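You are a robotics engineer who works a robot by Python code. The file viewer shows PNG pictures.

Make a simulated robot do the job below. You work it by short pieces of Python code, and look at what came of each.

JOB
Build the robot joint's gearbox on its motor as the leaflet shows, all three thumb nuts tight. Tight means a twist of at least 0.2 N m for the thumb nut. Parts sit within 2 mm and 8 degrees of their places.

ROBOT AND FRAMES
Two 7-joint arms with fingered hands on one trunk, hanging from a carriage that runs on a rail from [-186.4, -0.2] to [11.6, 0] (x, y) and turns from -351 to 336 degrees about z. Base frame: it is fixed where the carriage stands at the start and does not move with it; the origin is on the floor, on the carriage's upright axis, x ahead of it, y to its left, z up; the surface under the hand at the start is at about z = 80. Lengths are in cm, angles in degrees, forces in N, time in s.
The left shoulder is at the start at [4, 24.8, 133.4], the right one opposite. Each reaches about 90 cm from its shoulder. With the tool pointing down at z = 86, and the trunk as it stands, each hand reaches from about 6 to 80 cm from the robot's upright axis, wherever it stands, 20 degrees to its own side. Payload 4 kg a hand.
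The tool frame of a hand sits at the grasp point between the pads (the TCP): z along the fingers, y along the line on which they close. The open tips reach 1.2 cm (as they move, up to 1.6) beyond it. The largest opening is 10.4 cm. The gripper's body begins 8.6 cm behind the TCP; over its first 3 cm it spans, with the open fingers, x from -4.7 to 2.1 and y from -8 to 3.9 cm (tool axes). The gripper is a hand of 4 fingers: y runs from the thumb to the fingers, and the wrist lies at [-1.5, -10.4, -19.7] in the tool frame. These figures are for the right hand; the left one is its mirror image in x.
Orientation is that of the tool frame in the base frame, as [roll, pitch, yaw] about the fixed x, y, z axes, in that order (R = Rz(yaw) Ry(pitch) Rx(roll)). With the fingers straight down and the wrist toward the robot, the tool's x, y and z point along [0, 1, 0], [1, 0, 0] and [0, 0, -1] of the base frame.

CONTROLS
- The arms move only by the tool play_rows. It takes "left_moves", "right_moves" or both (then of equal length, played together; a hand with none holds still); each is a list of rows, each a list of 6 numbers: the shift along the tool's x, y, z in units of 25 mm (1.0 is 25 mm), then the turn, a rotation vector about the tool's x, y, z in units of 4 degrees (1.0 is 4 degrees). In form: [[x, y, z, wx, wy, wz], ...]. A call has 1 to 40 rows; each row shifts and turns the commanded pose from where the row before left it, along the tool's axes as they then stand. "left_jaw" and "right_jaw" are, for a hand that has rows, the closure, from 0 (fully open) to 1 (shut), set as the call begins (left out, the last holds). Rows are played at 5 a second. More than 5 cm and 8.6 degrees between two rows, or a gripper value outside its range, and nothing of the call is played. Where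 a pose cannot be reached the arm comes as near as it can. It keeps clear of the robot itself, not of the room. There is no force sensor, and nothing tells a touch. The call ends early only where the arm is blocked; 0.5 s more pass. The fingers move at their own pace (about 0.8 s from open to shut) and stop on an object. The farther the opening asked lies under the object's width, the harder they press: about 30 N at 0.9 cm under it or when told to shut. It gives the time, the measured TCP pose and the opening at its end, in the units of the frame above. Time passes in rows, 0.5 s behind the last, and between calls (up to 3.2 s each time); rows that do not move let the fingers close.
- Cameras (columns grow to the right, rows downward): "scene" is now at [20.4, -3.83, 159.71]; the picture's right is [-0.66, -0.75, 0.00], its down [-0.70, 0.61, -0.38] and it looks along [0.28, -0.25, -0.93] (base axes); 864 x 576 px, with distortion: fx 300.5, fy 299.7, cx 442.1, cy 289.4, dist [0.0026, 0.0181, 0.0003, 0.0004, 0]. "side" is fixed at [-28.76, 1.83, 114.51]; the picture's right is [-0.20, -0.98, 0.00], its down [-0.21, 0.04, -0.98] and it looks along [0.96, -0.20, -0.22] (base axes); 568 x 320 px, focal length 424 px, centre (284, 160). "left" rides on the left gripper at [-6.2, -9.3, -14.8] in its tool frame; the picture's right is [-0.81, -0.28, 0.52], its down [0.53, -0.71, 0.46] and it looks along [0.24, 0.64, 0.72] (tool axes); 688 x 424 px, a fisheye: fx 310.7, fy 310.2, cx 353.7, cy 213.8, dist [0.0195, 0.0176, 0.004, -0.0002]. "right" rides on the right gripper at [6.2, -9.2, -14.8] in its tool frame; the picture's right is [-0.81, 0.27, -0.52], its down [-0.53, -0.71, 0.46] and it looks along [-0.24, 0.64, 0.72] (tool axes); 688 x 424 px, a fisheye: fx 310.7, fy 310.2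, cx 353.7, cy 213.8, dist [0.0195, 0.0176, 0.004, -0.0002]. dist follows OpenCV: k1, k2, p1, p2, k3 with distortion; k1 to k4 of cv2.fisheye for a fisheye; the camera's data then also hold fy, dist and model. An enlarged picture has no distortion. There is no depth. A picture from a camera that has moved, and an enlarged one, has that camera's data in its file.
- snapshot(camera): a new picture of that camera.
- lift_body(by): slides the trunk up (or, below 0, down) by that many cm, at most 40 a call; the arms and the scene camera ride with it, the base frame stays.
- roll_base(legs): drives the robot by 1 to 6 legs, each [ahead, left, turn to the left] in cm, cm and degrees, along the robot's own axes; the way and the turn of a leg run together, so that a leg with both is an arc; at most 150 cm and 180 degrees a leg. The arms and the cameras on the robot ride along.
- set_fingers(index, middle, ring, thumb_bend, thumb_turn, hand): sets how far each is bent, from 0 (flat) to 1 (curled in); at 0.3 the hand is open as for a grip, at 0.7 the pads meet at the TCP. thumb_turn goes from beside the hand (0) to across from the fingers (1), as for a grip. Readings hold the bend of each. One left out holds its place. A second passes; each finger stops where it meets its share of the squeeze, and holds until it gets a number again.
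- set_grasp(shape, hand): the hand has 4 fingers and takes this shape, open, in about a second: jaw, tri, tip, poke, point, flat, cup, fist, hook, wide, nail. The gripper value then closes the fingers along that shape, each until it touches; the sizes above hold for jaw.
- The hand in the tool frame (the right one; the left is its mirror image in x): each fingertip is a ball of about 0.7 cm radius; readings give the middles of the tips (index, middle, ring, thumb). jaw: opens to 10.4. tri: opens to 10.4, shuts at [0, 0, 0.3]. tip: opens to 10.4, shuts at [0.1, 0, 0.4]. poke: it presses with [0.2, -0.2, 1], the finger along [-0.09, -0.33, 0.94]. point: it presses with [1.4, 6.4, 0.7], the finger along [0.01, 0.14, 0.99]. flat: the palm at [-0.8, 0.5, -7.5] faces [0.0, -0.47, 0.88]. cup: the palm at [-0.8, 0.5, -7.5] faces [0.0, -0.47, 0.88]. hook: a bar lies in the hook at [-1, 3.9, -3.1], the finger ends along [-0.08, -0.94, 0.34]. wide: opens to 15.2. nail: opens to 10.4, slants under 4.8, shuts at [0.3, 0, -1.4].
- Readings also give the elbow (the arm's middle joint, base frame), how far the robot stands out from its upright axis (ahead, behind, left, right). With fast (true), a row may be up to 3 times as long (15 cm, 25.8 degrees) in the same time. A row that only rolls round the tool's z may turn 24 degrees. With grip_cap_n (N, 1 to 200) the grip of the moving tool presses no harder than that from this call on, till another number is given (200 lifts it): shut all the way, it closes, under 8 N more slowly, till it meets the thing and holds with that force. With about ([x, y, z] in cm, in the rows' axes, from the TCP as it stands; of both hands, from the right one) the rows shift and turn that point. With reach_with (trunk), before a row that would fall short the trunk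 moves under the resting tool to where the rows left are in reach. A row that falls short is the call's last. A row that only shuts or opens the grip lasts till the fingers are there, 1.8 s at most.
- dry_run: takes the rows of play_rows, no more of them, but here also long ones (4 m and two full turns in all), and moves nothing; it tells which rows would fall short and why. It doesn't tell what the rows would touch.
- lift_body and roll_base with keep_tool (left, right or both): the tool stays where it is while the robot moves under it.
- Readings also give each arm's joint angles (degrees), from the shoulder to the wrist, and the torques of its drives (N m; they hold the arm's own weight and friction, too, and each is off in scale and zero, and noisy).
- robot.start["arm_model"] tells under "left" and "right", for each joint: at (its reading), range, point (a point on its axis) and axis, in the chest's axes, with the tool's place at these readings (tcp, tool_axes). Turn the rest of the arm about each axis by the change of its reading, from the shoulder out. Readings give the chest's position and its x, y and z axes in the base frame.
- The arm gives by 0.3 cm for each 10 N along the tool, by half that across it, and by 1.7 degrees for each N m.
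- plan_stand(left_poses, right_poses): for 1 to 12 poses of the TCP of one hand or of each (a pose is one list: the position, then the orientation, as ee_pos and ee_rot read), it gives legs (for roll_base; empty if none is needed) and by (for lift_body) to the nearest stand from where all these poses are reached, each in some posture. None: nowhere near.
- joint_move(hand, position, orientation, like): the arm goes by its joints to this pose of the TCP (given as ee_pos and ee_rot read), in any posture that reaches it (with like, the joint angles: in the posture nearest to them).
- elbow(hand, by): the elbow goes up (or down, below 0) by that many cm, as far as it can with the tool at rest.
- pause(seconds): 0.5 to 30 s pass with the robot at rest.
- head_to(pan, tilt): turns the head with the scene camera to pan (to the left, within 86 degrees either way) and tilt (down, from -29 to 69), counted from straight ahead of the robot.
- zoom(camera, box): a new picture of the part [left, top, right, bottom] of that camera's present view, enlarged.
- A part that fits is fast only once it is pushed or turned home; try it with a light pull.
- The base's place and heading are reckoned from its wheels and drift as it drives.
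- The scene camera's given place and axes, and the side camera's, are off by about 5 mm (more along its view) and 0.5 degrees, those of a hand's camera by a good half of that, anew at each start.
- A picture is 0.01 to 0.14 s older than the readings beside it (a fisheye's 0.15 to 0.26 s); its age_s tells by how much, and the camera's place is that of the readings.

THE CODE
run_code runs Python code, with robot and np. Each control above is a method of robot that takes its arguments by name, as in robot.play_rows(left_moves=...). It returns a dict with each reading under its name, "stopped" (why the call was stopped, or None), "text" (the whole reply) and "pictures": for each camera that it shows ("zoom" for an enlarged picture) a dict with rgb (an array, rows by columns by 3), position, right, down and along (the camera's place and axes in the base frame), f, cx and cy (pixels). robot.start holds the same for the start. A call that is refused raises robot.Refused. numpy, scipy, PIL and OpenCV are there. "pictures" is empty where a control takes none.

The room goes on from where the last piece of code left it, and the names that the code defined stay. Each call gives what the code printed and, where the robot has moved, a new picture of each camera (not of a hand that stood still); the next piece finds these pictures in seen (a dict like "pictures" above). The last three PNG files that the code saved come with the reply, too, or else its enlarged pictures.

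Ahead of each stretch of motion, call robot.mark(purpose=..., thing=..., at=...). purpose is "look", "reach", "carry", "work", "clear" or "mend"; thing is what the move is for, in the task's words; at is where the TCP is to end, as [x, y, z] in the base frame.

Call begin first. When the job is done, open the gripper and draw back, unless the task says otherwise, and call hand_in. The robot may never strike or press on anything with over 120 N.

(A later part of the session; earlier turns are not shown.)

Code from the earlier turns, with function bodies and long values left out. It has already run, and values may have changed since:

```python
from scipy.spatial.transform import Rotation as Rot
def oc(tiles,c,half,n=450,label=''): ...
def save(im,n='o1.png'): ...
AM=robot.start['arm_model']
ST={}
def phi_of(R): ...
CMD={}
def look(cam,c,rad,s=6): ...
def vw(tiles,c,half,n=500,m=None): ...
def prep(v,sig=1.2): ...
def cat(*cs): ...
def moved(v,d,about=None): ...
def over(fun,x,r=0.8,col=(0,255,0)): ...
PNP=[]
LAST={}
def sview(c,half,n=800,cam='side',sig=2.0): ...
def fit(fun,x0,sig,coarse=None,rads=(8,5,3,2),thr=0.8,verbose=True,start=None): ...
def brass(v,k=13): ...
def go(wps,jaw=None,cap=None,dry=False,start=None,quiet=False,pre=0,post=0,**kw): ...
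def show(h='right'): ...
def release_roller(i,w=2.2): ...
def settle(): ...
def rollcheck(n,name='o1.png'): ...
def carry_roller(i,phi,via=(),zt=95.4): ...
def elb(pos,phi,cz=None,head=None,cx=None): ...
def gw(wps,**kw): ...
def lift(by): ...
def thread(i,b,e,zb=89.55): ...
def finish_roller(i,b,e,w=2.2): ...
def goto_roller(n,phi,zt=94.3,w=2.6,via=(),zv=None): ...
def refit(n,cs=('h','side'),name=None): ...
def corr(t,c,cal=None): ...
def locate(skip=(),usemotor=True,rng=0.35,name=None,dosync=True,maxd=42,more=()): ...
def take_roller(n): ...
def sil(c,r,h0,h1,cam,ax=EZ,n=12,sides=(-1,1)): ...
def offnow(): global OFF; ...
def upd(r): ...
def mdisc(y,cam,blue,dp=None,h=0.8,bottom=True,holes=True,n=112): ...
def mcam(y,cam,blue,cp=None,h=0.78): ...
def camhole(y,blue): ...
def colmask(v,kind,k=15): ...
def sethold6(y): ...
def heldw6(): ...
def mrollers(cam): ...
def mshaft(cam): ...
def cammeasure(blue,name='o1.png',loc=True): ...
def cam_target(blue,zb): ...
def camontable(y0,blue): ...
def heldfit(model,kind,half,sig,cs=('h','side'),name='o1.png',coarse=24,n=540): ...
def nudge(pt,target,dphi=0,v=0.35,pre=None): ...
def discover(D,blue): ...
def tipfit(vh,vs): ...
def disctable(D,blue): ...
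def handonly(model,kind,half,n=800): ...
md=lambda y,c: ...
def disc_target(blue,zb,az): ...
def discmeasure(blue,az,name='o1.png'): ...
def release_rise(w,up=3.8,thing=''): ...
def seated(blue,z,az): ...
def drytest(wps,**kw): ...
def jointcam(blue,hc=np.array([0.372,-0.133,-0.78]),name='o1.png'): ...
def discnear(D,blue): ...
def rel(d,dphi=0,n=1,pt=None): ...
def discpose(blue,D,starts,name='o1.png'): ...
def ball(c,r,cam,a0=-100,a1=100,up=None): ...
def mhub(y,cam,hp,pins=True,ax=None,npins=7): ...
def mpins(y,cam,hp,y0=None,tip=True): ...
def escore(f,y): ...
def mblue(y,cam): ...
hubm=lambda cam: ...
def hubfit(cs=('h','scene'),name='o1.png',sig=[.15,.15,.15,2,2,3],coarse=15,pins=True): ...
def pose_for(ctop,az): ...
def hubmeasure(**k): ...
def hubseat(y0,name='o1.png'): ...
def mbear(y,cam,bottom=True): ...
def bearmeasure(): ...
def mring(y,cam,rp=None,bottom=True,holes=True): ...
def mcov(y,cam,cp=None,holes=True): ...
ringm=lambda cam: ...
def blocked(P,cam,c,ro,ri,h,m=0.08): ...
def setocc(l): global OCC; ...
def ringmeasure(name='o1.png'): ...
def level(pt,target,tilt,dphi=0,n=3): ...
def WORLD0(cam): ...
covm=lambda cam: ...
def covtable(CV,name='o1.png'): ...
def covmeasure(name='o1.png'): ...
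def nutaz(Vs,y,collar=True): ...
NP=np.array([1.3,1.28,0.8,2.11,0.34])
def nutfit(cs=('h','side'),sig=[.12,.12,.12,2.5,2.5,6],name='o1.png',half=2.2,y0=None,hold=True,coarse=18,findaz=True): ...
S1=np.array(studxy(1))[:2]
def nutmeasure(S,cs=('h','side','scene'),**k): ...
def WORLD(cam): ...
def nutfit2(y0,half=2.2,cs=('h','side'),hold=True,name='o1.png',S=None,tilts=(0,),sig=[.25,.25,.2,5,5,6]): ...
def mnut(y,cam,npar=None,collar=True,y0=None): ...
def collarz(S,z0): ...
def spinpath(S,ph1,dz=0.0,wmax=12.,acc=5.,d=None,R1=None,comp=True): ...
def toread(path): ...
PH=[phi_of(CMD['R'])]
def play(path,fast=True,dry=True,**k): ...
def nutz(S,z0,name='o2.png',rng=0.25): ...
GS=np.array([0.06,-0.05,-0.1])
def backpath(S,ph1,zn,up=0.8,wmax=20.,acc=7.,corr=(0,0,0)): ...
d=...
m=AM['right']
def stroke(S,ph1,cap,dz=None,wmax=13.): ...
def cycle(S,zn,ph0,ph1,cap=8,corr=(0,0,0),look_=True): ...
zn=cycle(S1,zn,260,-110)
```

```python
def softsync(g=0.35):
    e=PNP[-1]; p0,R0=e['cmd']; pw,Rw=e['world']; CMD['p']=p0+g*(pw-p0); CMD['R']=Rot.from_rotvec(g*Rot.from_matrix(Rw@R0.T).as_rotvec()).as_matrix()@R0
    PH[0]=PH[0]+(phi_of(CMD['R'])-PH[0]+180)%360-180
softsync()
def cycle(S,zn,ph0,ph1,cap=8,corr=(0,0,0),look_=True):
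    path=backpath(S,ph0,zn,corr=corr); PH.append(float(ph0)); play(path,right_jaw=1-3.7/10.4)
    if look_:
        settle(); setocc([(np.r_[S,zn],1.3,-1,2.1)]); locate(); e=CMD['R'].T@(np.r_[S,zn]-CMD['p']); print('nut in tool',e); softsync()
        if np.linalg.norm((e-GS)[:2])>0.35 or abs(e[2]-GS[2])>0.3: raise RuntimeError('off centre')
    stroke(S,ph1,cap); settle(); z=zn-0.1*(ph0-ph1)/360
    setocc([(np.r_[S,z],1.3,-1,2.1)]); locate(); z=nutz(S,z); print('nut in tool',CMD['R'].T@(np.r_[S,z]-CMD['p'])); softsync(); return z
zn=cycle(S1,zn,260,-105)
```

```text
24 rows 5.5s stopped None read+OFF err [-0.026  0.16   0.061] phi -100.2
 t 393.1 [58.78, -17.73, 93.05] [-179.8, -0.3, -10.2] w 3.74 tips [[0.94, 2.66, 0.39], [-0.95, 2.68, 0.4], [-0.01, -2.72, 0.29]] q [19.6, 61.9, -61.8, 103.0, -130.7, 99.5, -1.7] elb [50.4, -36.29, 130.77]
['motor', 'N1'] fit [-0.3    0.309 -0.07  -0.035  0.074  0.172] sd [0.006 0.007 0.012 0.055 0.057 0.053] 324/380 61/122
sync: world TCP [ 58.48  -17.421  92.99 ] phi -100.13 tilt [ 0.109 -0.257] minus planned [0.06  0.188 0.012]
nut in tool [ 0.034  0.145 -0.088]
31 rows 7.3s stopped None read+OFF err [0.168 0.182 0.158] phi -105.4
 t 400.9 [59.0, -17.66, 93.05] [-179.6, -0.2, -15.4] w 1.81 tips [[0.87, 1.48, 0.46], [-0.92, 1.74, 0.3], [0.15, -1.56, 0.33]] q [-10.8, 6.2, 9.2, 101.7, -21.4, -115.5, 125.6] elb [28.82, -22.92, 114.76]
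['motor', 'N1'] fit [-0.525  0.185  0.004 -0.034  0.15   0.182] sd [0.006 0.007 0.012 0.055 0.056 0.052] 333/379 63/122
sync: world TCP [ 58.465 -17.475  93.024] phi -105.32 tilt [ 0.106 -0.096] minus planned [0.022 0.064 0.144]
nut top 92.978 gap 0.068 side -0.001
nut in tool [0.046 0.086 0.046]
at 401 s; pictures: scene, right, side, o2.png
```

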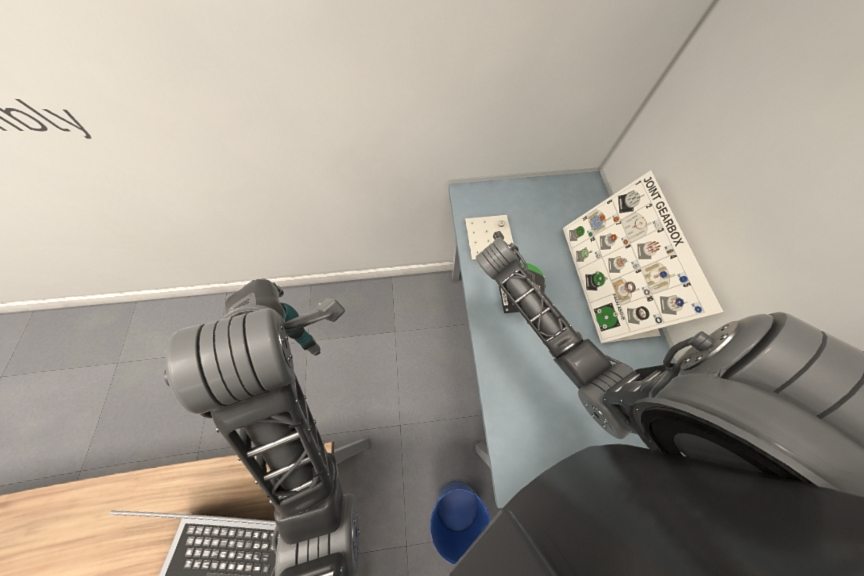

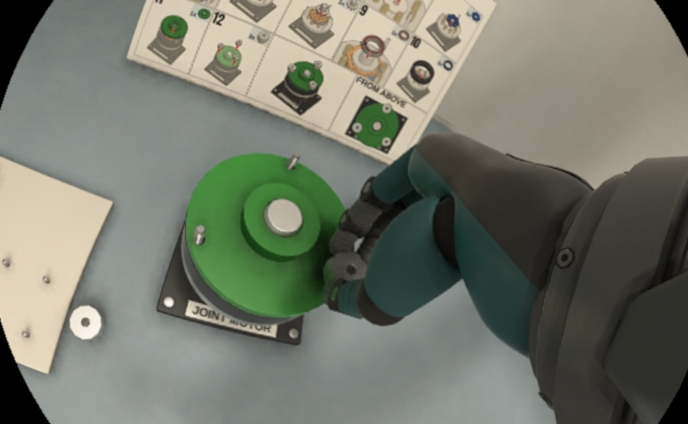

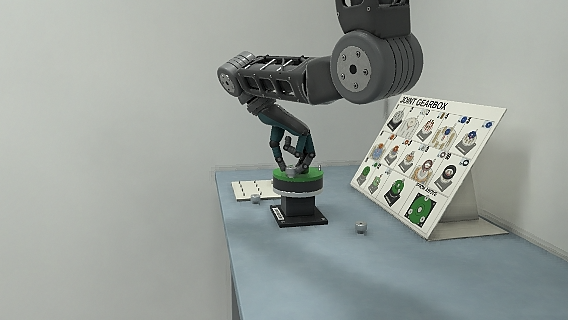

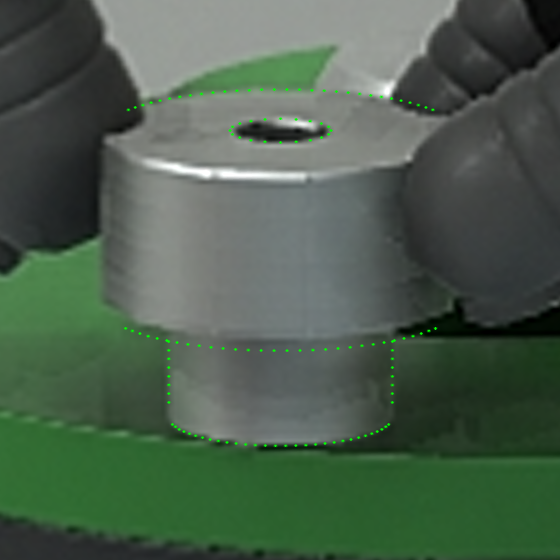

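```python
path=backpath(S1,260,zn); PH.append(260.); play(path,right_jaw=1-3.7/10.4); settle()
setocc([(np.r_[S1,zn],1.3,-1,2.1)]); locate(); print('nut in tool',CMD['R'].T@(np.r_[S1,zn]-CMD['p']))
def nutang(S,z,lab=''):
    """corner azimuth (mod 30) of the nut, from the hand camera; returns also a top view in world axes"""
    c=np.r_[S,z]; tiles=[moved(t,LAST['x'],LAST['p']) for t in look('right',c-[0,0,0.5]-LAST['x'][:3],2.6)]; v=prep(vw(tiles,c-[0,0,0.5],2.0,640)); cam=v['position']
    ac=np.degrees(np.arctan2(cam[1]-S[1],cam[0]-S[0]))
    def m(q,k0):
        cs=[]; s=np.linspace(0.08,0.92,9)[:,None]; cc=np.array([q[0],q[1],z]); V=lambda k,r:r*np.array([np.cos(np.radians(q[2]+30*k)),np.sin(np.radians(q[2]+30*k)),0])
        for j in range(-6,6):
            k=k0+j; rr=1.29 if abs(j+0.5)>2.6 else 1.285; a,b=V(k,rr),V(k+1,rr); t=np.tile((b-a)/np.linalg.norm(b-a),(9,1))
            if -7<j<1: cs.append((cc+a+(b-a)*s-[0,0,0.025],t))
            if -3<=j<=0: cs.append((cc+a+(b-a)*s-[0,0,NP[1]-0.01],t))
        return [(v,cat(*cs))]
    res=[]
    for a in np.arange(0,30,5.):
        k0=int(np.round((ac-a)/30)); f=lambda q:m(q,k0); q=fit(f,[S[0],S[1],a],[.04,.04,8],rads=(6,4,3,2),thr=0.3,verbose=False); res.append((escore(f,q),q,k0))
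    res.sort(key=lambda r:-r[0]); _,q,k0=res[0]; im=over(lambda q:m(q,k0),q)[0]
    top=oc(tiles,np.array([q[0],q[1],z]),1.5,640,lab)
    print('corner az %.1f'%(q[2]%30),[(int(a),round(b[2]%30,1)) for a,b,_ in res[:4]],'hand phi %.1f'%phi_of(PNP[-1]['world'][1])); return q[2]%30,np.hstack([im,top])
a0,im=nutang(S1,zn); save(im); softsync(); print({k:v for k,v in ST.items() if 'torque' in k and 'right' in k})
```

```text
24 rows 5.3s stopped None read+OFF err [0.004 0.009 0.131] phi -99.9
 t 406.7 [58.81, -17.88, 93.02] [-179.9, -0.2, -9.9] w 3.72 tips [[0.87, 2.52, 0.39], [-0.9, 2.52, 0.36], [-0.06, -2.61, 0.36]] q [19.3, 62.1, -61.8, 103.3, -130.8, 99.4, -2.1] elb [50.36, -36.17, 130.87]
['motor', 'N1'] fit [-0.426  0.287 -0.057 -0.087  0.211  0.148] sd [0.006 0.007 0.012 0.056 0.055 0.052] 334/380 63/122
sync: world TCP [ 58.384 -17.613  92.973] phi -99.75 tilt [-0.006  0.095] minus planned [-0.035 -0.004  0.095]
nut in tool [ 0.094 -0.06  -0.006]
corner az 26.3 [(11321, np.float64(26.3)), (11293, np.float64(26.2)), (11280, np.float64(26.1)), (10585, np.float64(26.8))] hand phi -99.8
{'right_joint torques': [6.79, 9.48, 6.34, 2.59, 0.06, 0.67, 0.02]}
at 407 s; pictures: scene, right, side, o1.png
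```

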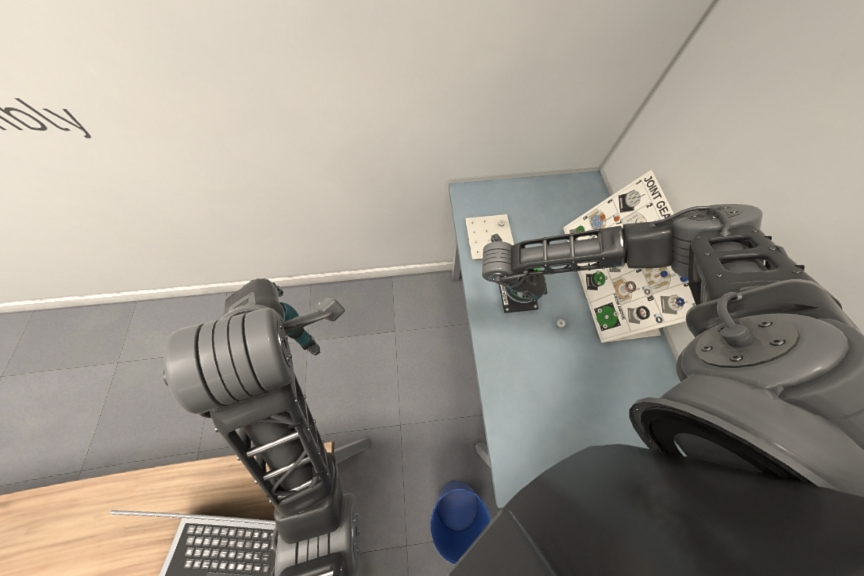

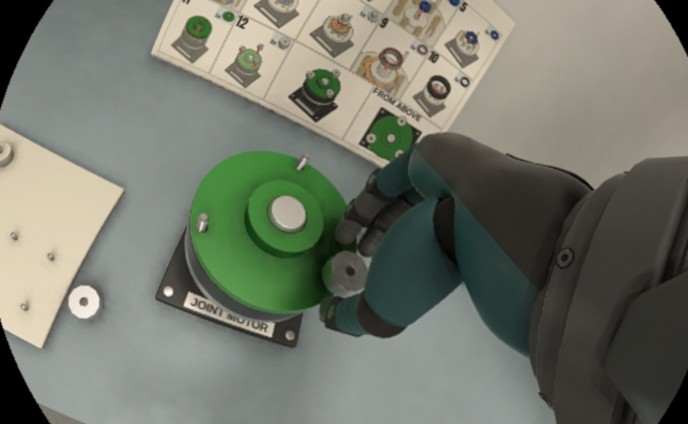

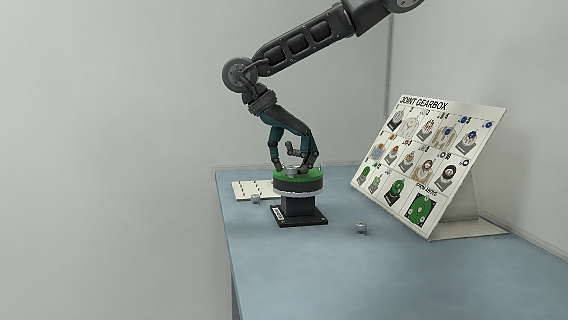

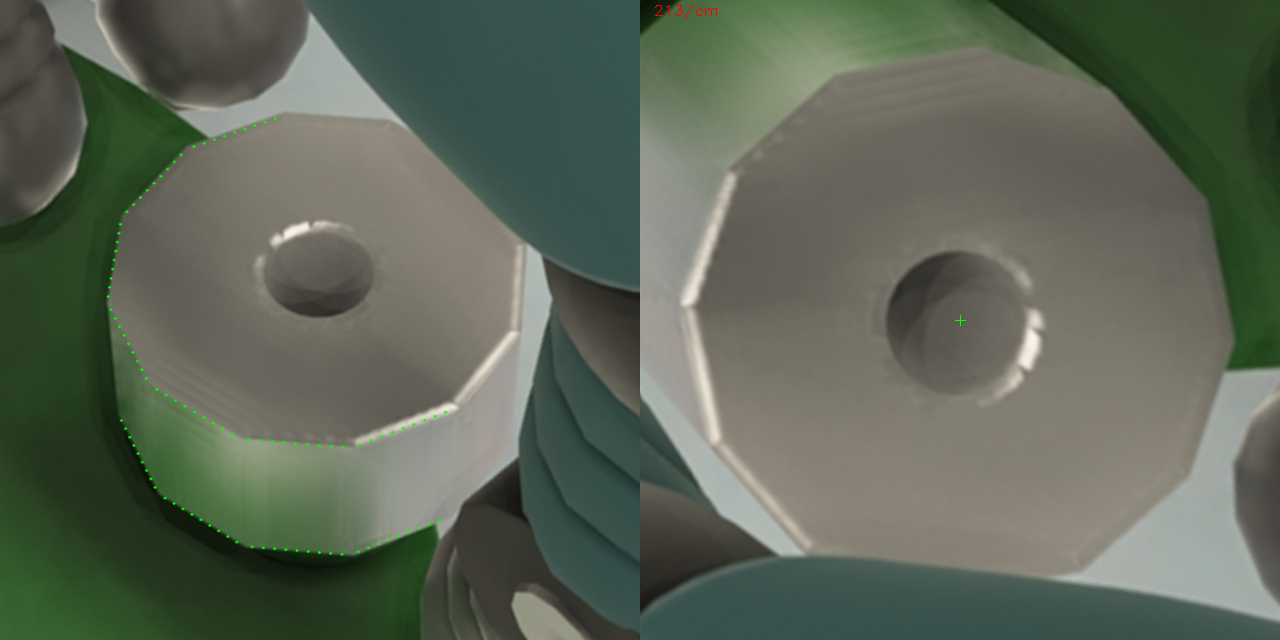

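```python
LOG=[]
def check(S,z,name='o1.png'):
    settle(); setocc([(np.r_[S,z],1.3,-1,2.1)]); locate(); phw=phi_of(CMD['R']); z=nutz(S,z,name=None,rng=0.1); e=CMD['R'].T@(np.r_[S,z]-CMD['p']); a,im=nutang(S,z)
    LOG.append((phw,a,z,ST['right_joint torques'])); print('nut in tool',e,'corner in hand %.1f'%((a-phw)%30),'torques',ST['right_joint torques']); softsync()
    save(np.hstack([im[:,:640],sview(np.r_[S,z-0.8],3.2,640)['rgb']]),name); return z
print('corner in hand %.1f'%((a0+99.8)%30))
stroke(S1,80,10); zn=check(S1,zn-0.05)
```

```text
corner in hand 6.1
17 rows 4.8s stopped None read+OFF err [-0.139  0.082  0.109] phi 80.0
 t 412.0 [58.33, -17.8, 92.98] [-179.8, 0.1, 170.0] w 1.48 tips [[0.89, 1.26, 0.36], [-0.78, 1.6, 0.4], [0.14, -1.66, 0.31]] q [-41.4, 83.9, -16.6, 104.7, -36.7, 10.2, 83.7] elb [46.78, -44.89, 141.8]
['motor'] fit [ 0.221  0.308  0.002  0.075 -0.192 -0.047] sd [0.008 0.011 0.015 0.084 0.073 0.107] 296/382
sync: world TCP [ 58.541 -17.492  92.982] phi 80.15 tilt [-0.122 -0.157] minus planned [-0.026  0.038  0.121]
nut top 92.930 gap 0.020 side 0.001
corner az 28.8 [(8722, np.float64(28.8)), (8065, np.float64(29.2)), (8052, np.float64(29.1)), (8035, np.float64(29.0))] hand phi 80.2
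nut in tool [ 0.04  -0.086  0.053] corner in hand 8.6 torques [3.72, 9.94, 6.21, 1.49, 0.31, 0.19, 0.05]
at 413 s; pictures: scene, right, side, o1.png
```

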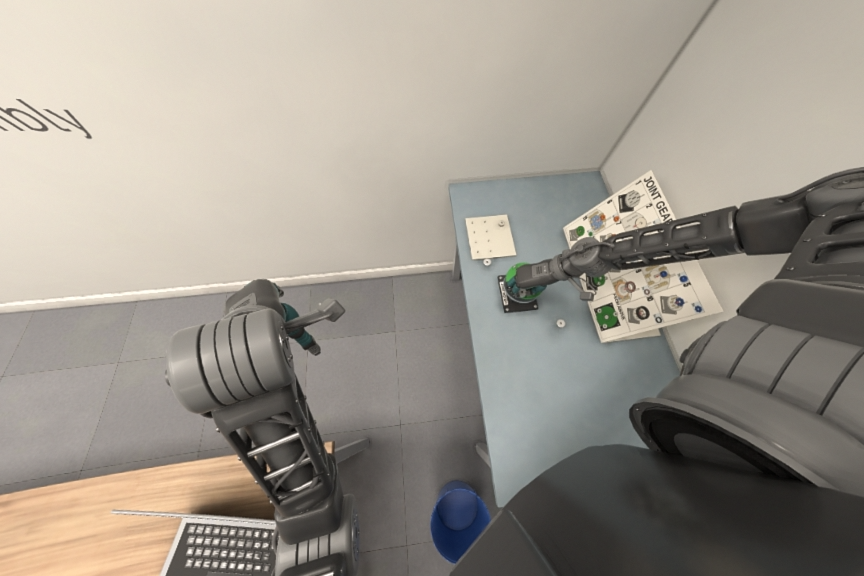

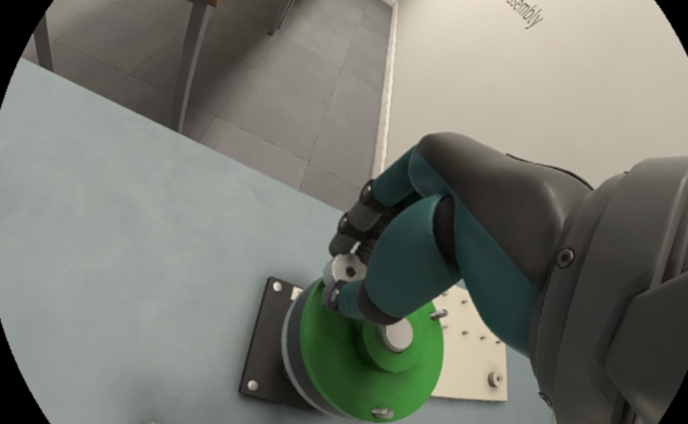

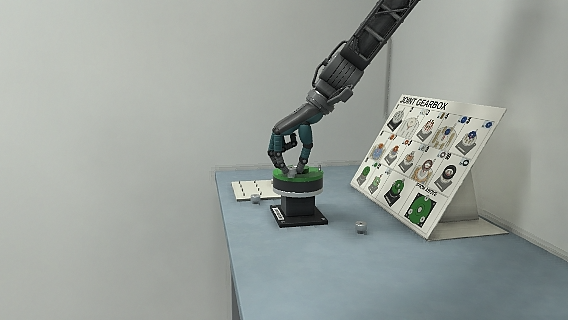

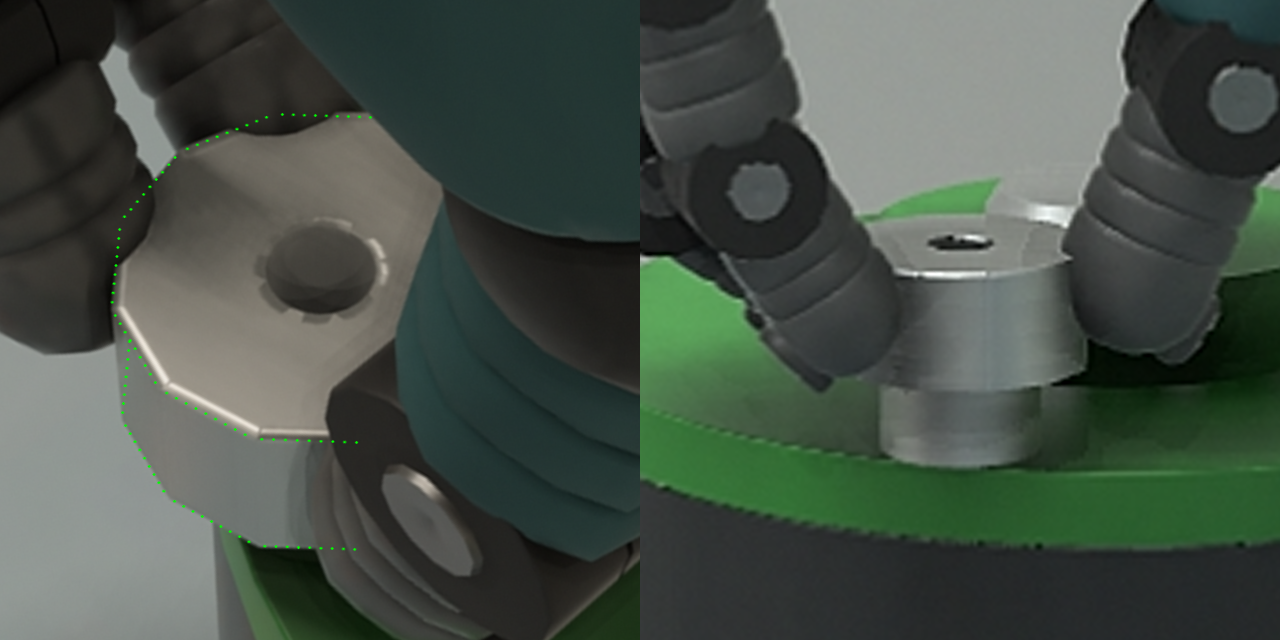

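```python
stroke(S1,55,16,dz=-0.05,wmax=8); zn=check(S1,zn)
```

```text
5 rows 1.4s stopped None read+OFF err [-0.044  0.037  0.117] phi 54.7
 t 413.9 [58.44, -17.76, 92.98] [-179.9, 0.1, 144.7] w 1.49 tips [[0.89, 1.26, 0.36], [-0.87, 1.55, 0.34], [0.14, -1.66, 0.31]] q [-51.9, 81.7, -9.4, 110.9, -26.5, -10.9, 90.6] elb [45.27, -45.39, 141.6]
['motor'] fit [ 0.092  0.253 -0.056 -0.013 -0.159 -0.039] sd [0.011 0.013 0.019 0.096 0.078 0.132] 240/382
sync: world TCP [ 58.532 -17.507  92.934] phi 54.76 tilt [-0.152 -0.183] minus planned [-0.042  0.044  0.081]
nut top 92.924 gap 0.014 side 0.003
corner az 3.4 [(9105, np.float64(3.4)), (8216, np.float64(3.3)), (8204, np.float64(3.2)), (8137, np.float64(3.0))] hand phi 54.8
nut in tool [ 0.001 -0.077  0.01 ] corner in hand 8.7 torques [2.75, 8.5, 6.51, 0.89, -0.03, -0.49, -0.05]
at 414 s; pictures: scene, right, side, o1.png
```

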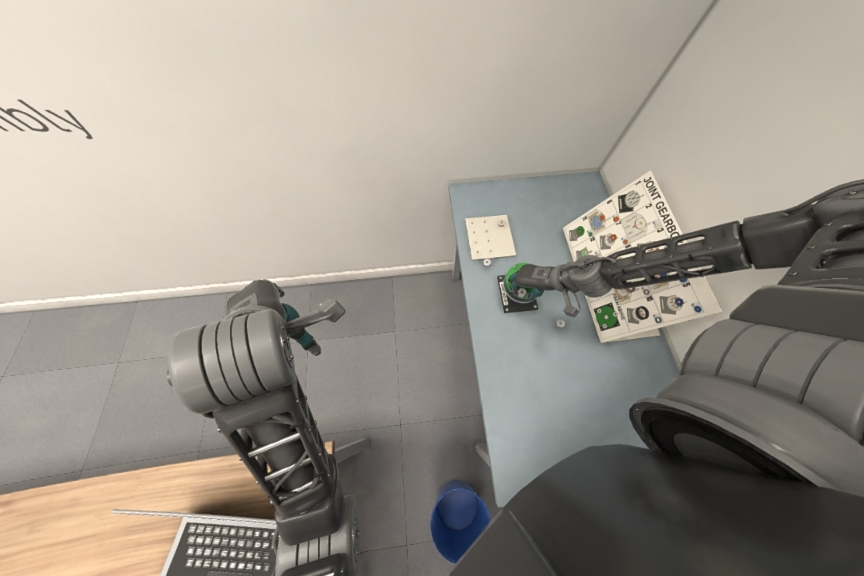

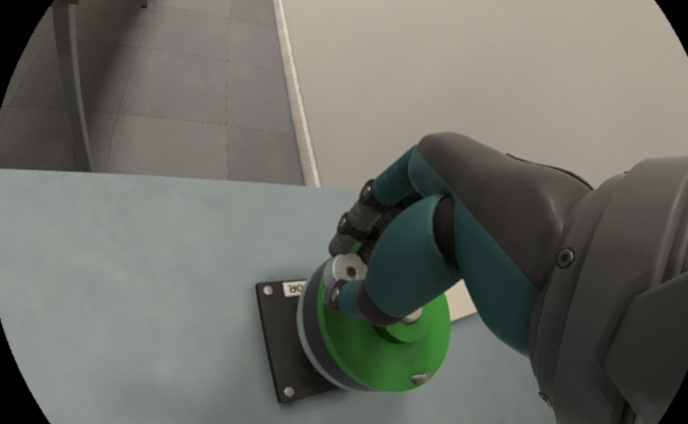

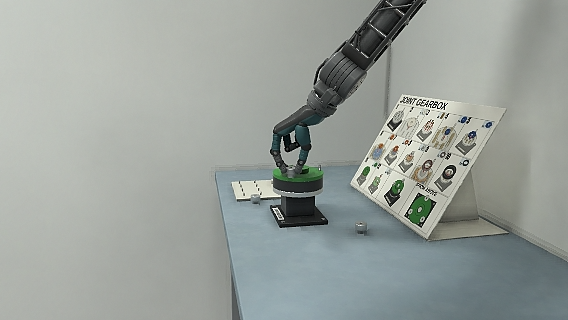

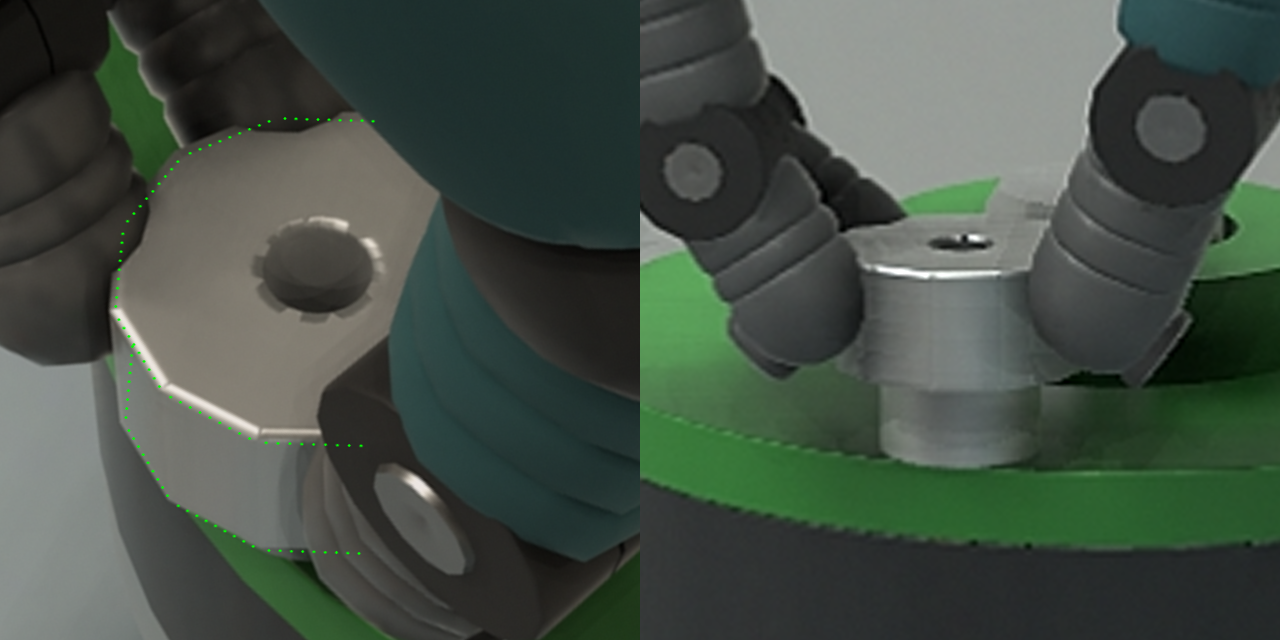

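```python
for k in range(3):
    prev=(LOG[-1][1]-LOG[-1][0])%30
    stroke(S1,PH[0]-25,16,dz=-0.01,wmax=8); zn=check(S1,zn)
    lag=((LOG[-1][1]-LOG[-1][0])%30-prev+3)%30-3; print('lag %.1f'%lag)
    if lag>2.5: break
```

```text
5 rows 1.6s stopped None read+OFF err [0.162 0.123 0.039] phi 29.9
 t 416.0 [58.69, -17.6, 92.92] [179.8, 0.1, 119.9] w 1.5 tips [[0.9, 1.27, 0.43], [-0.87, 1.55, 0.34], [-0.13, -1.71, 0.29]] q [-48.5, 75.7, -12.4, 116.1, -16.8, -31.4, 94.8] elb [42.93, -46.45, 139.13]
['motor'] fit [-0.158  0.141 -0.006 -0.116  0.004 -0.083] sd [0.012 0.015 0.02  0.1   0.092 0.129] 196/381
sync: world TCP [ 58.532 -17.459  92.904] phi 29.82 tilt [-0.103 -0.219] minus planned [-0.035  0.111  0.032]
nut top 92.919 gap 0.009 side 0.003
corner az 11.3 [(8936, np.float64(11.3)), (8926, np.float64(11.4)), (8762, np.float64(9.3)), (8068, np.float64(12.1))] hand phi 29.8
nut in tool [-0.074 -0.094 -0.015] corner in hand 11.5 torques [2.03, 8.54, 6.08, 0.91, -0.29, -0.88, -0.03]
lag 2.8
at 416 s; pictures: scene, right, side, o1.png
```

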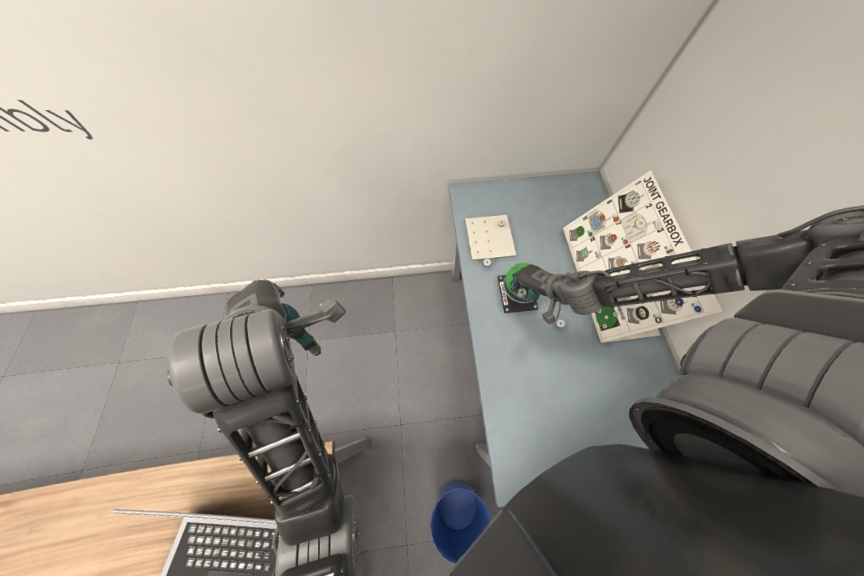

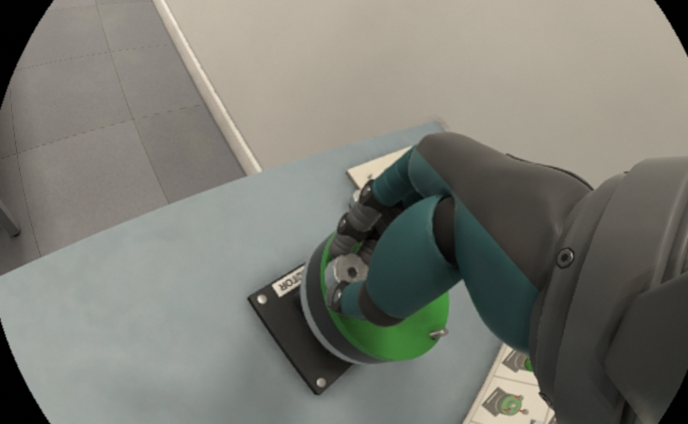

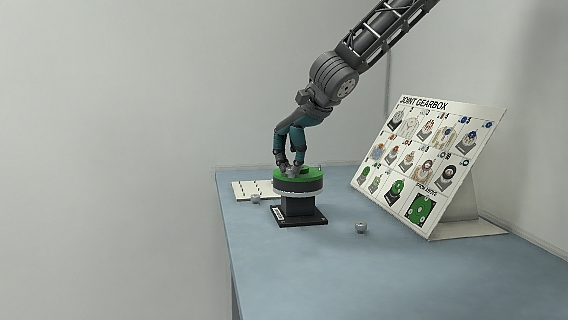

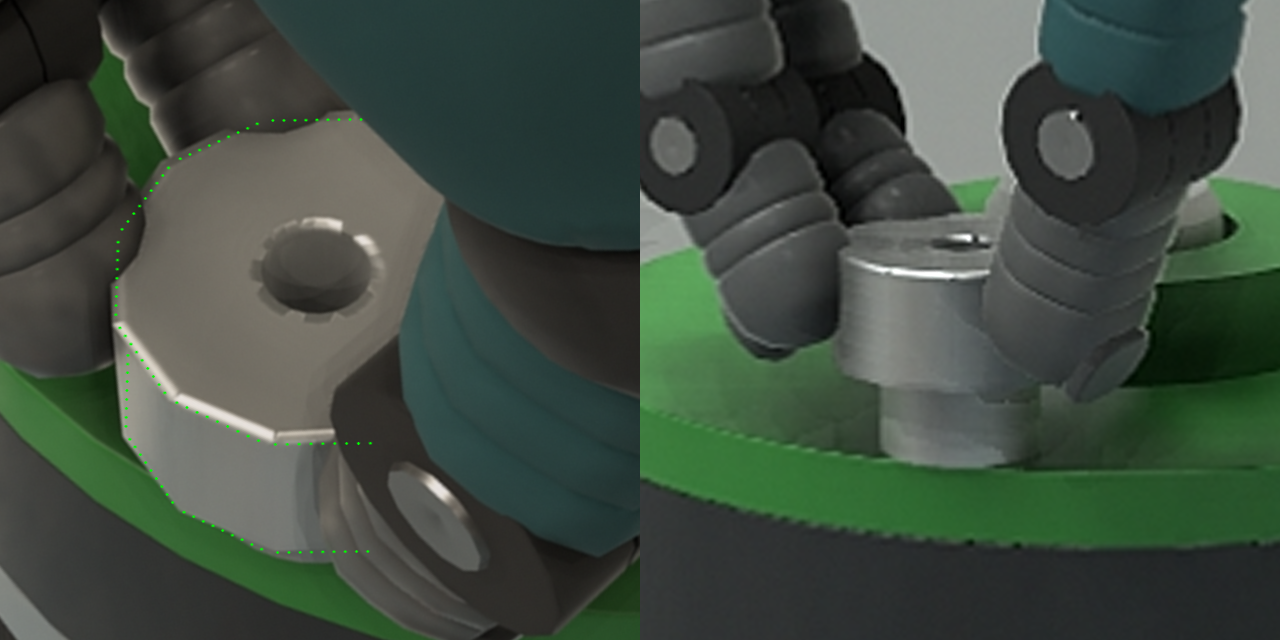

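```python
import inspect
print(PH,zn,LOG[-4:])
show()
```

```text
[np.float64(29.881585403507444)] 92.91925886912242 [(np.float64(54.76044006056568), np.float64(3.431276312633435), np.float64(92.92414643101068), [2.75, 8.5, 6.51, 0.89, -0.03, -0.49, -0.05]), {'stopped': None, 'text': "clock: 416.0\nleft_ee_pos: [45.91, 30.33, 126.27]\nleft_ee_rot: [179.9, -0.1, 124.9]\nleft_gripper_width: 10.37\nleft_shape: jaw\nleft_bend: [0.3, 0.3, 0.3, 0.3, 0.97]\nleft_fingertips: [[-0.5, 5.77, 0.32], [1.12, 5.93, 0.4], [2.8, 6.05, -0.02], [-0.06, -5.92, 0.16]]\nleft_joint angles: [22.0, -4.8, -31.1, 126.0, -12.9, -114.8, 23.9]\nleft_joint torques: [11.07, -4.32, -0.67, 6.02, -0.21, 0.71, 0.09]\nleft_elbow: [14.95, 27.49, 118.21]\nright_ee_pos: [58.69, -17.6, 92.92]\nright_ee_rot: [179.8, 0.1, 119.9]\nright_gripper_width: 1.5\nright_shape: tri\nright_bend: [0.66, 0.64, 1.0, 0.63, 1.0]\nright_fingertips: [[0.9, 1.27, 0.43], [-0.87, 1.55, 0.34], [-2.61, -0.4, -6.66], [-0.13, -1.71, 0.29]]\nright_joint angles: [-48.5, 75.7, -12.4, 116.1, -16.8, -31.4, 94.8]\nright_joint torques: [1.4, 7.62, 6.69, 0.36, -0.43, -0.93, -0.11]\nright_elbow: [42.93, -46.45, 139.13]\nright joints allow a turn about the tool's z of: [160.0, -290.0]\ntrunk travel left (down, up): [-59.1, 17.2]\nrobot x, y, heading: [11.49, -0.49, 34.9]\nstands out: [53.3, 9.4, 31.0, 63.7]\nchest position: [11.32, 0.02, 147.08]\nchest axes: [[0.8198, 0.5726, 0.0], [-0.5726, 0.8198, 0.0004], [0.0002, -0.0003, 1.0]]\nhead pan, tilt: [-41.1, 68.0]", 'clock': 416.0, 'left_ee_pos': [45.91, 30.33, 126.27], 'left_ee_rot': [179.9, -0.1, 124.9], 'left_gripper_width': 10.37, 'left_shape': 'jaw', 'left_bend': [0.3, 0.3, 0.3, 0.3, 0.97], 'left_fingertips': [[-0.5, 5.77, 0.32], [1.12, 5.93, 0.4], [2.8, 6.05, -0.02], [-0.06, -5.92, 0.16]], 'left_joint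 angles': [22.0, -4.8, -31.1, 126.0, -12.9, -114.8, 23.9], 'left_joint torques': [11.07, -4.32, -0.67, 6.02, -0.21, 0.71, 0.09], 'left_elbow': [14.95, 27.49, 118.21], 'right_ee_pos': [58.69, -17.6, 92.92], 'right_ee_rot': [179.8, 0.1, 119.9], 'right_gripper_width': 1.5, 'right_shape': 'tri', 'right_bend': [0.66, 0.64, 1.0, 0.63, 1.0], 'right_fingertips': [[0.9, 1.27, 0.43], [-0.87, 1.55, 0.34], [-2.61, -0.4, -6.66], [-0.13, -1.71, 0.29]], 'right_joint angles': [-48.5, 75.7, -12.4, 116.1, -16.8, -31.4, 94.8], 'right_joint torques': [1.4, 7.62, 6.69, 0.36, -0.43, -0.93, -0.11], 'right_elbow': [42.93, -46.45, 139.13], "right joints allow a turn about the tool's z of": [160.0, -290.0], 'trunk travel left (down, up)': [-59.1, 17.2], 'robot x, y, heading': [11.49, -0.49, 34.9], 'stands out': [53.3, 9.4, 31.0, 63.7], 'chest position': [11.32, 0.02, 147.08], 'chest axes': [[0.8198, 0.5726, 0.0], [-0.5726, 0.8198, 0.0004], [0.0002, -0.0003, 1.0]], 'head pan, tilt': [-41.1, 68.0]}, {'stopped': None, 'text': 'clock: 416.5\nleft_ee_pos: [45.9, 30.33, 126.25]\nleft_ee_rot: [179.9, -0.1, 124.9]\nleft_gripper_width: 10.37\nleft_shape: jaw\nleft_bend: [0.3, 0.3, 0.3, 0.3, 0.97]\nleft_fingertips: [[-0.5, 5.77, 0.32], [1.12, 5.93, 0.4], [2.8, 6.05, -0.02], [-0.06, -5.92, 0.16]]\nleft_joint angles: [22.0, -4.7, -31.1, 126.0, -12.9, -114.8, 23.9]\nleft_joint torques: [11.27, -4.51, -0.3, 6.2, -0.17, 0.65, 0.04]\nleft_elbow: [14.95, 27.49, 118.21]\nright_ee_pos: [58.69, -17.6, 92.91]\nright_ee_rot: [179.8, 0.1, 119.9]\nright_gripper_width: 1.5\nright_shape: tri\nright_bend: [0.66, 0.64, 1.0, 0.63, 1.0]\nright_fingertips: [[0.9, 1.27, 0.43], [-0.87, 1.55, 0.34], [-2.61, -0.4, -6.66], [-0.13, -1.71, 0.29]]\nright_joint angles: [-48.4, 75.7, -12.4, 116.1, -16.9, -31.4, 94.9]\nright_joint torques: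 [2.03, 8.54, 6.08, 0.91, -0.29, -0.88, -0.03]\nright_elbow: [42.93, -46.45, 139.13]\ntrunk travel left (down, up): [-59.1, 17.2]\nrobot x, y, heading: [11.49, -0.49, 34.9]\nstands out: [53.3, 9.4, 31.0, 63.7]\nchest position: [11.32, 0.02, 147.08]\nchest axes: [[0.8199, 0.5725, -0.0001], [-0.5725, 0.8199, 0.0005], [0.0003, -0.0004, 1.0]]\nhead pan, tilt: [-41.1, 68.0]', 'clock': 416.5, 'left_ee_pos': [45.9, 30.33, 126.25], 'left_ee_rot': [179.9, -0.1, 124.9], 'left_gripper_width': 10.37, 'left_shape': 'jaw', 'left_bend': [0.3, 0.3, 0.3, 0.3, 0.97], 'left_fingertips': [[-0.5, 5.77, 0.32], [1.12, 5.93, 0.4], [2.8, 6.05, -0.02], [-0.06, -5.92, 0.16]], 'left_joint angles': [22.0, -4.7, -31.1, 126.0, -12.9, -114.8, 23.9], 'left_joint torques': [11.27, -4.51, -0.3, 6.2, -0.17, 0.65, 0.04], 'left_elbow': [14.95, 27.49, 118.21], 'right_ee_pos': [58.69, -17.6, 92.91], 'right_ee_rot': [179.8, 0.1, 119.9], 'right_gripper_width': 1.5, 'right_shape': 'tri', 'right_bend': [0.66, 0.64, 1.0, 0.63, 1.0], 'right_fingertips': [[0.9, 1.27, 0.43], [-0.87, 1.55, 0.34], [-2.61, -0.4, -6.66], [-0.13, -1.71, 0.29]], 'right_joint angles': [-48.4, 75.7, -12.4, 116.1, -16.9, -31.4, 94.9], 'right_joint torques': [2.03, 8.54, 6.08, 0.91, -0.29, -0.88, -0.03], 'right_elbow': [42.93, -46.45, 139.13], 'trunk travel left (down, up)': [-59.1, 17.2], 'robot x, y, heading': [11.49, -0.49, 34.9], 'stands out': [53.3, 9.4, 31.0, 63.7], 'chest position': [11.32, 0.02, 147.08], 'chest axes': [[0.8199, 0.5725, -0.0001], [-0.5725, 0.8199, 0.0005], [0.0003, -0.0004, 1.0]], 'head pan, tilt': [-41.1, 68.0]}, (np.float64(29.817448477893944), np.float64(11.309735622194736), np.float64(92.91925886912242), [2.03, 8.54, 6.08, 0.91, -0.29, -0.88, -0.03])]
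 t 416.5 [58.69, -17.6, 92.91] [179.8, 0.1, 119.9] w 1.5 tips [[0.9, 1.27, 0.43], [-0.87, 1.55, 0.34], [-0.13, -1.71, 0.29]] q [-48.4, 75.7, -12.4, 116.1, -16.9, -31.4, 94.9] elb [42.93, -46.45, 139.13]
at 416 s; pictures: none, as the robot has not moved
```

```python
LOG[:]=[l for l in LOG if isinstance(l,tuple)]
robot.mark(purpose='work',thing='thumb nut',at=list(map(float,CMD['p'])))
stroke(S1,PH[0]-25,26,dz=0,wmax=8); zn=check(S1,zn)
print([(round(a,1),round(b,1),round(c,3)) for a,b,c,_ in LOG])
```

```text
5 rows 1.4s stopped None read+OFF err [-0.042  0.095  0.076] phi 5.0
 t 417.9 [58.57, -17.56, 92.97] [-179.9, -0.2, 95.0] w 1.38 tips [[0.74, 1.05, 0.45], [-0.87, 1.55, 0.34], [-0.11, -1.59, 0.27]] q [-42.9, 64.2, -13.0, 118.9, -9.8, -51.2, 96.9] elb [38.88, -46.26, 134.22]
['motor', 'N1'] fit [-0.017  0.107 -0.05  -0.035 -0.009  0.009] sd [0.01  0.01  0.02  0.083 0.062 0.067] 184/380 119/122
sync: world TCP [ 58.553 -17.463  92.92 ] phi 5.01 tilt [0.155 0.108] minus planned [-0.011  0.1    0.037]
nut top 92.912 gap 0.002 side 0.007
corner az 22.1 [(8611, np.float64(22.1)), (8566, np.float64(22.2)), (7864, np.float64(21.2)), (7755, np.float64(21.3))] hand phi 5.0
nut in tool [-0.101 -0.075  0.008] corner in hand 17.1 torques [0.88, 8.47, 6.68, 3.1, -0.63, -0.81, 0.02]
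Traceback (most recent call last):
  File "code174", line 4, in <module>
    print([(round(a,1),round(b,1),round(c,3)) for a,b,c,_ in LOG])
                                                  ^^^^^^^
ValueError: too many values to unpack (expected 4)
at 418 s; pictures: scene, right, side, o1.png
```

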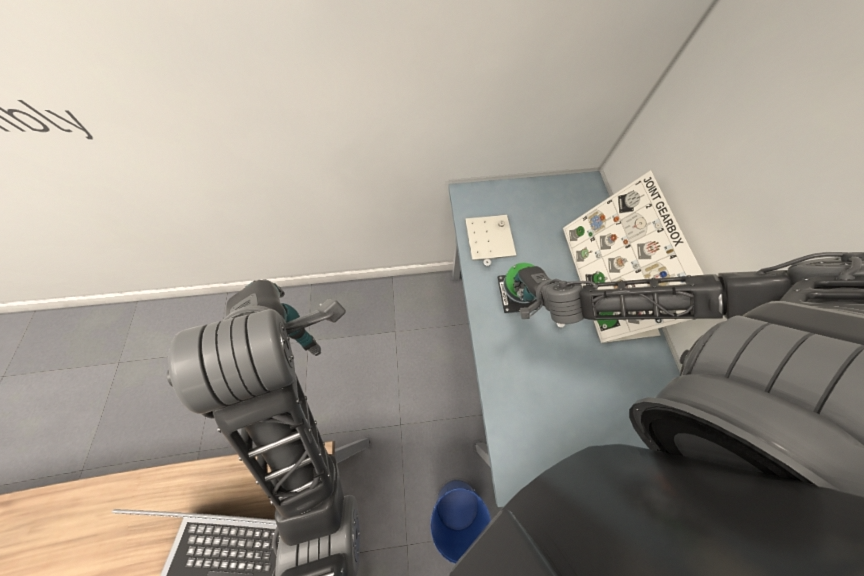

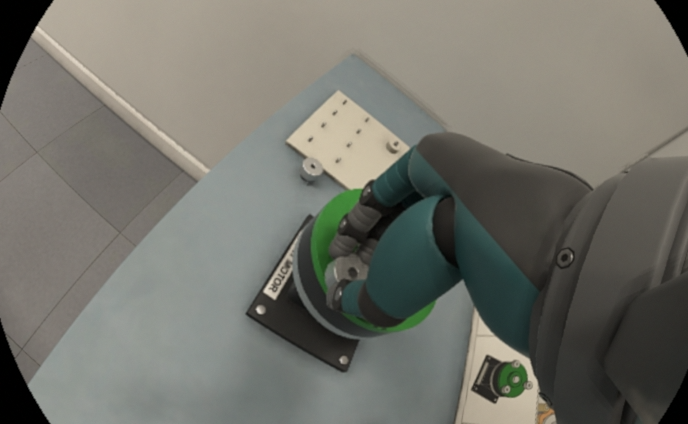

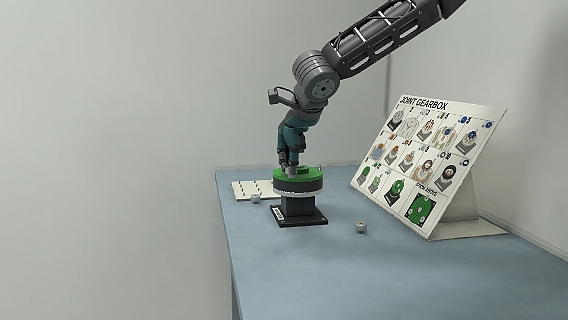

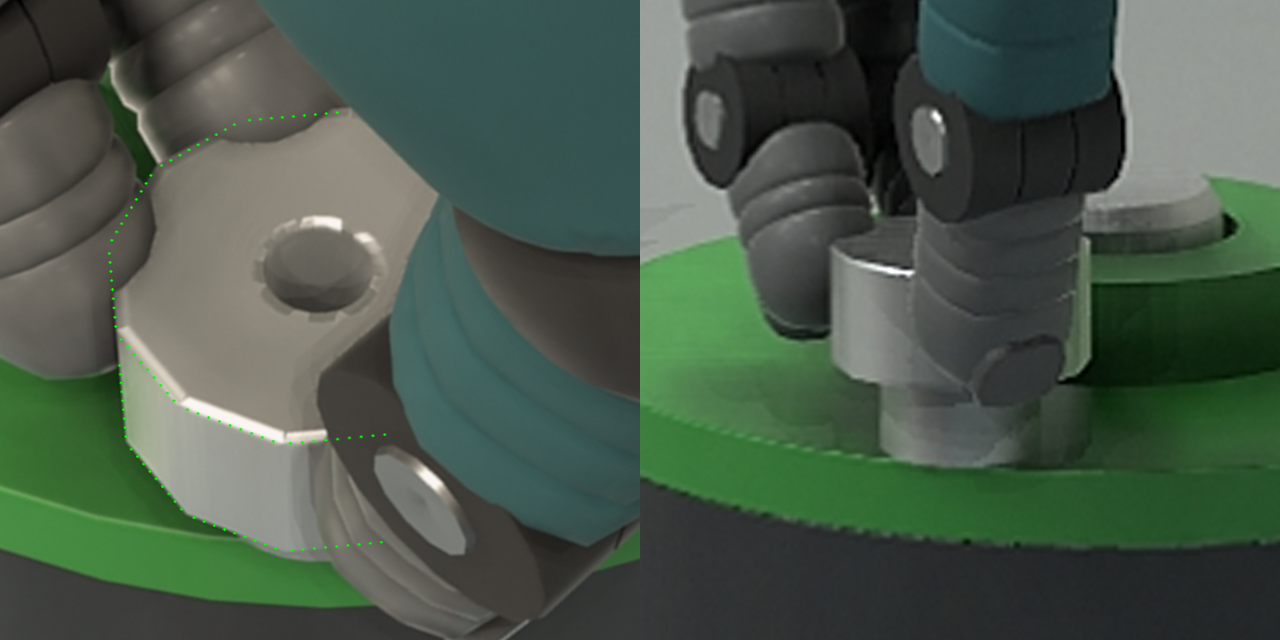

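```python
LOG[:]=[l for l in LOG if isinstance(l,tuple) and len(l)==4 and isinstance(l[3],list)]
stroke(S1,PH[0]-22,32,dz=0,wmax=8); zn=check(S1,zn)
print([(round(float(a),1),round(float(b),1),round(float(c),3)) for a,b,c,_ in LOG[-6:]])
```

```text
5 rows 1.4s stopped None read+OFF err [0.042 0.35  0.014] phi -16.8
 t 419.8 [58.75, -17.28, 92.92] [-180.0, -0.1, 73.2] w 1.21 tips [[0.88, 0.75, 0.33], [-1.52, 1.44, 0.28], [0.72, -1.12, 0.21]] q [-36.4, 53.0, -13.6, 119.2, -8.1, -68.9, 101.6] elb [35.53, -44.46, 128.9]
['motor', 'N1', 'N3'] fit [-0.175  0.224  0.039  0.153  0.12   0.008] sd [0.009 0.007 0.01  0.035 0.035 0.028] 184/382 116/122 105/122
sync: world TCP [ 58.575 -17.306  92.919] phi -17.09 tilt [0.123 0.025] minus planned [0.004 0.253 0.023]
nut top 92.909 gap -0.001 side 0.005
corner az 23.0 [(4693, np.float64(23.0)), (4235, np.float64(2.5)), (4164, np.float64(7.4)), (4145, np.float64(7.7))] hand phi -17.1
nut in tool [-0.278 -0.006  0.009] corner in hand 10.1 torques [-0.01, 7.99, 5.67, 3.19, -0.81, -1.19, -0.13]
Traceback (most recent call last):
  File "code175", line 3, in <module>
    print([(round(float(a),1),round(float(b),1),round(float(c),3)) for a,b,c,_ in LOG[-6:]])
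                                                                       ^^^^^^^
ValueError: too many values to unpack (expected 4)
at 420 s; pictures: scene, right, side, o1.png
```

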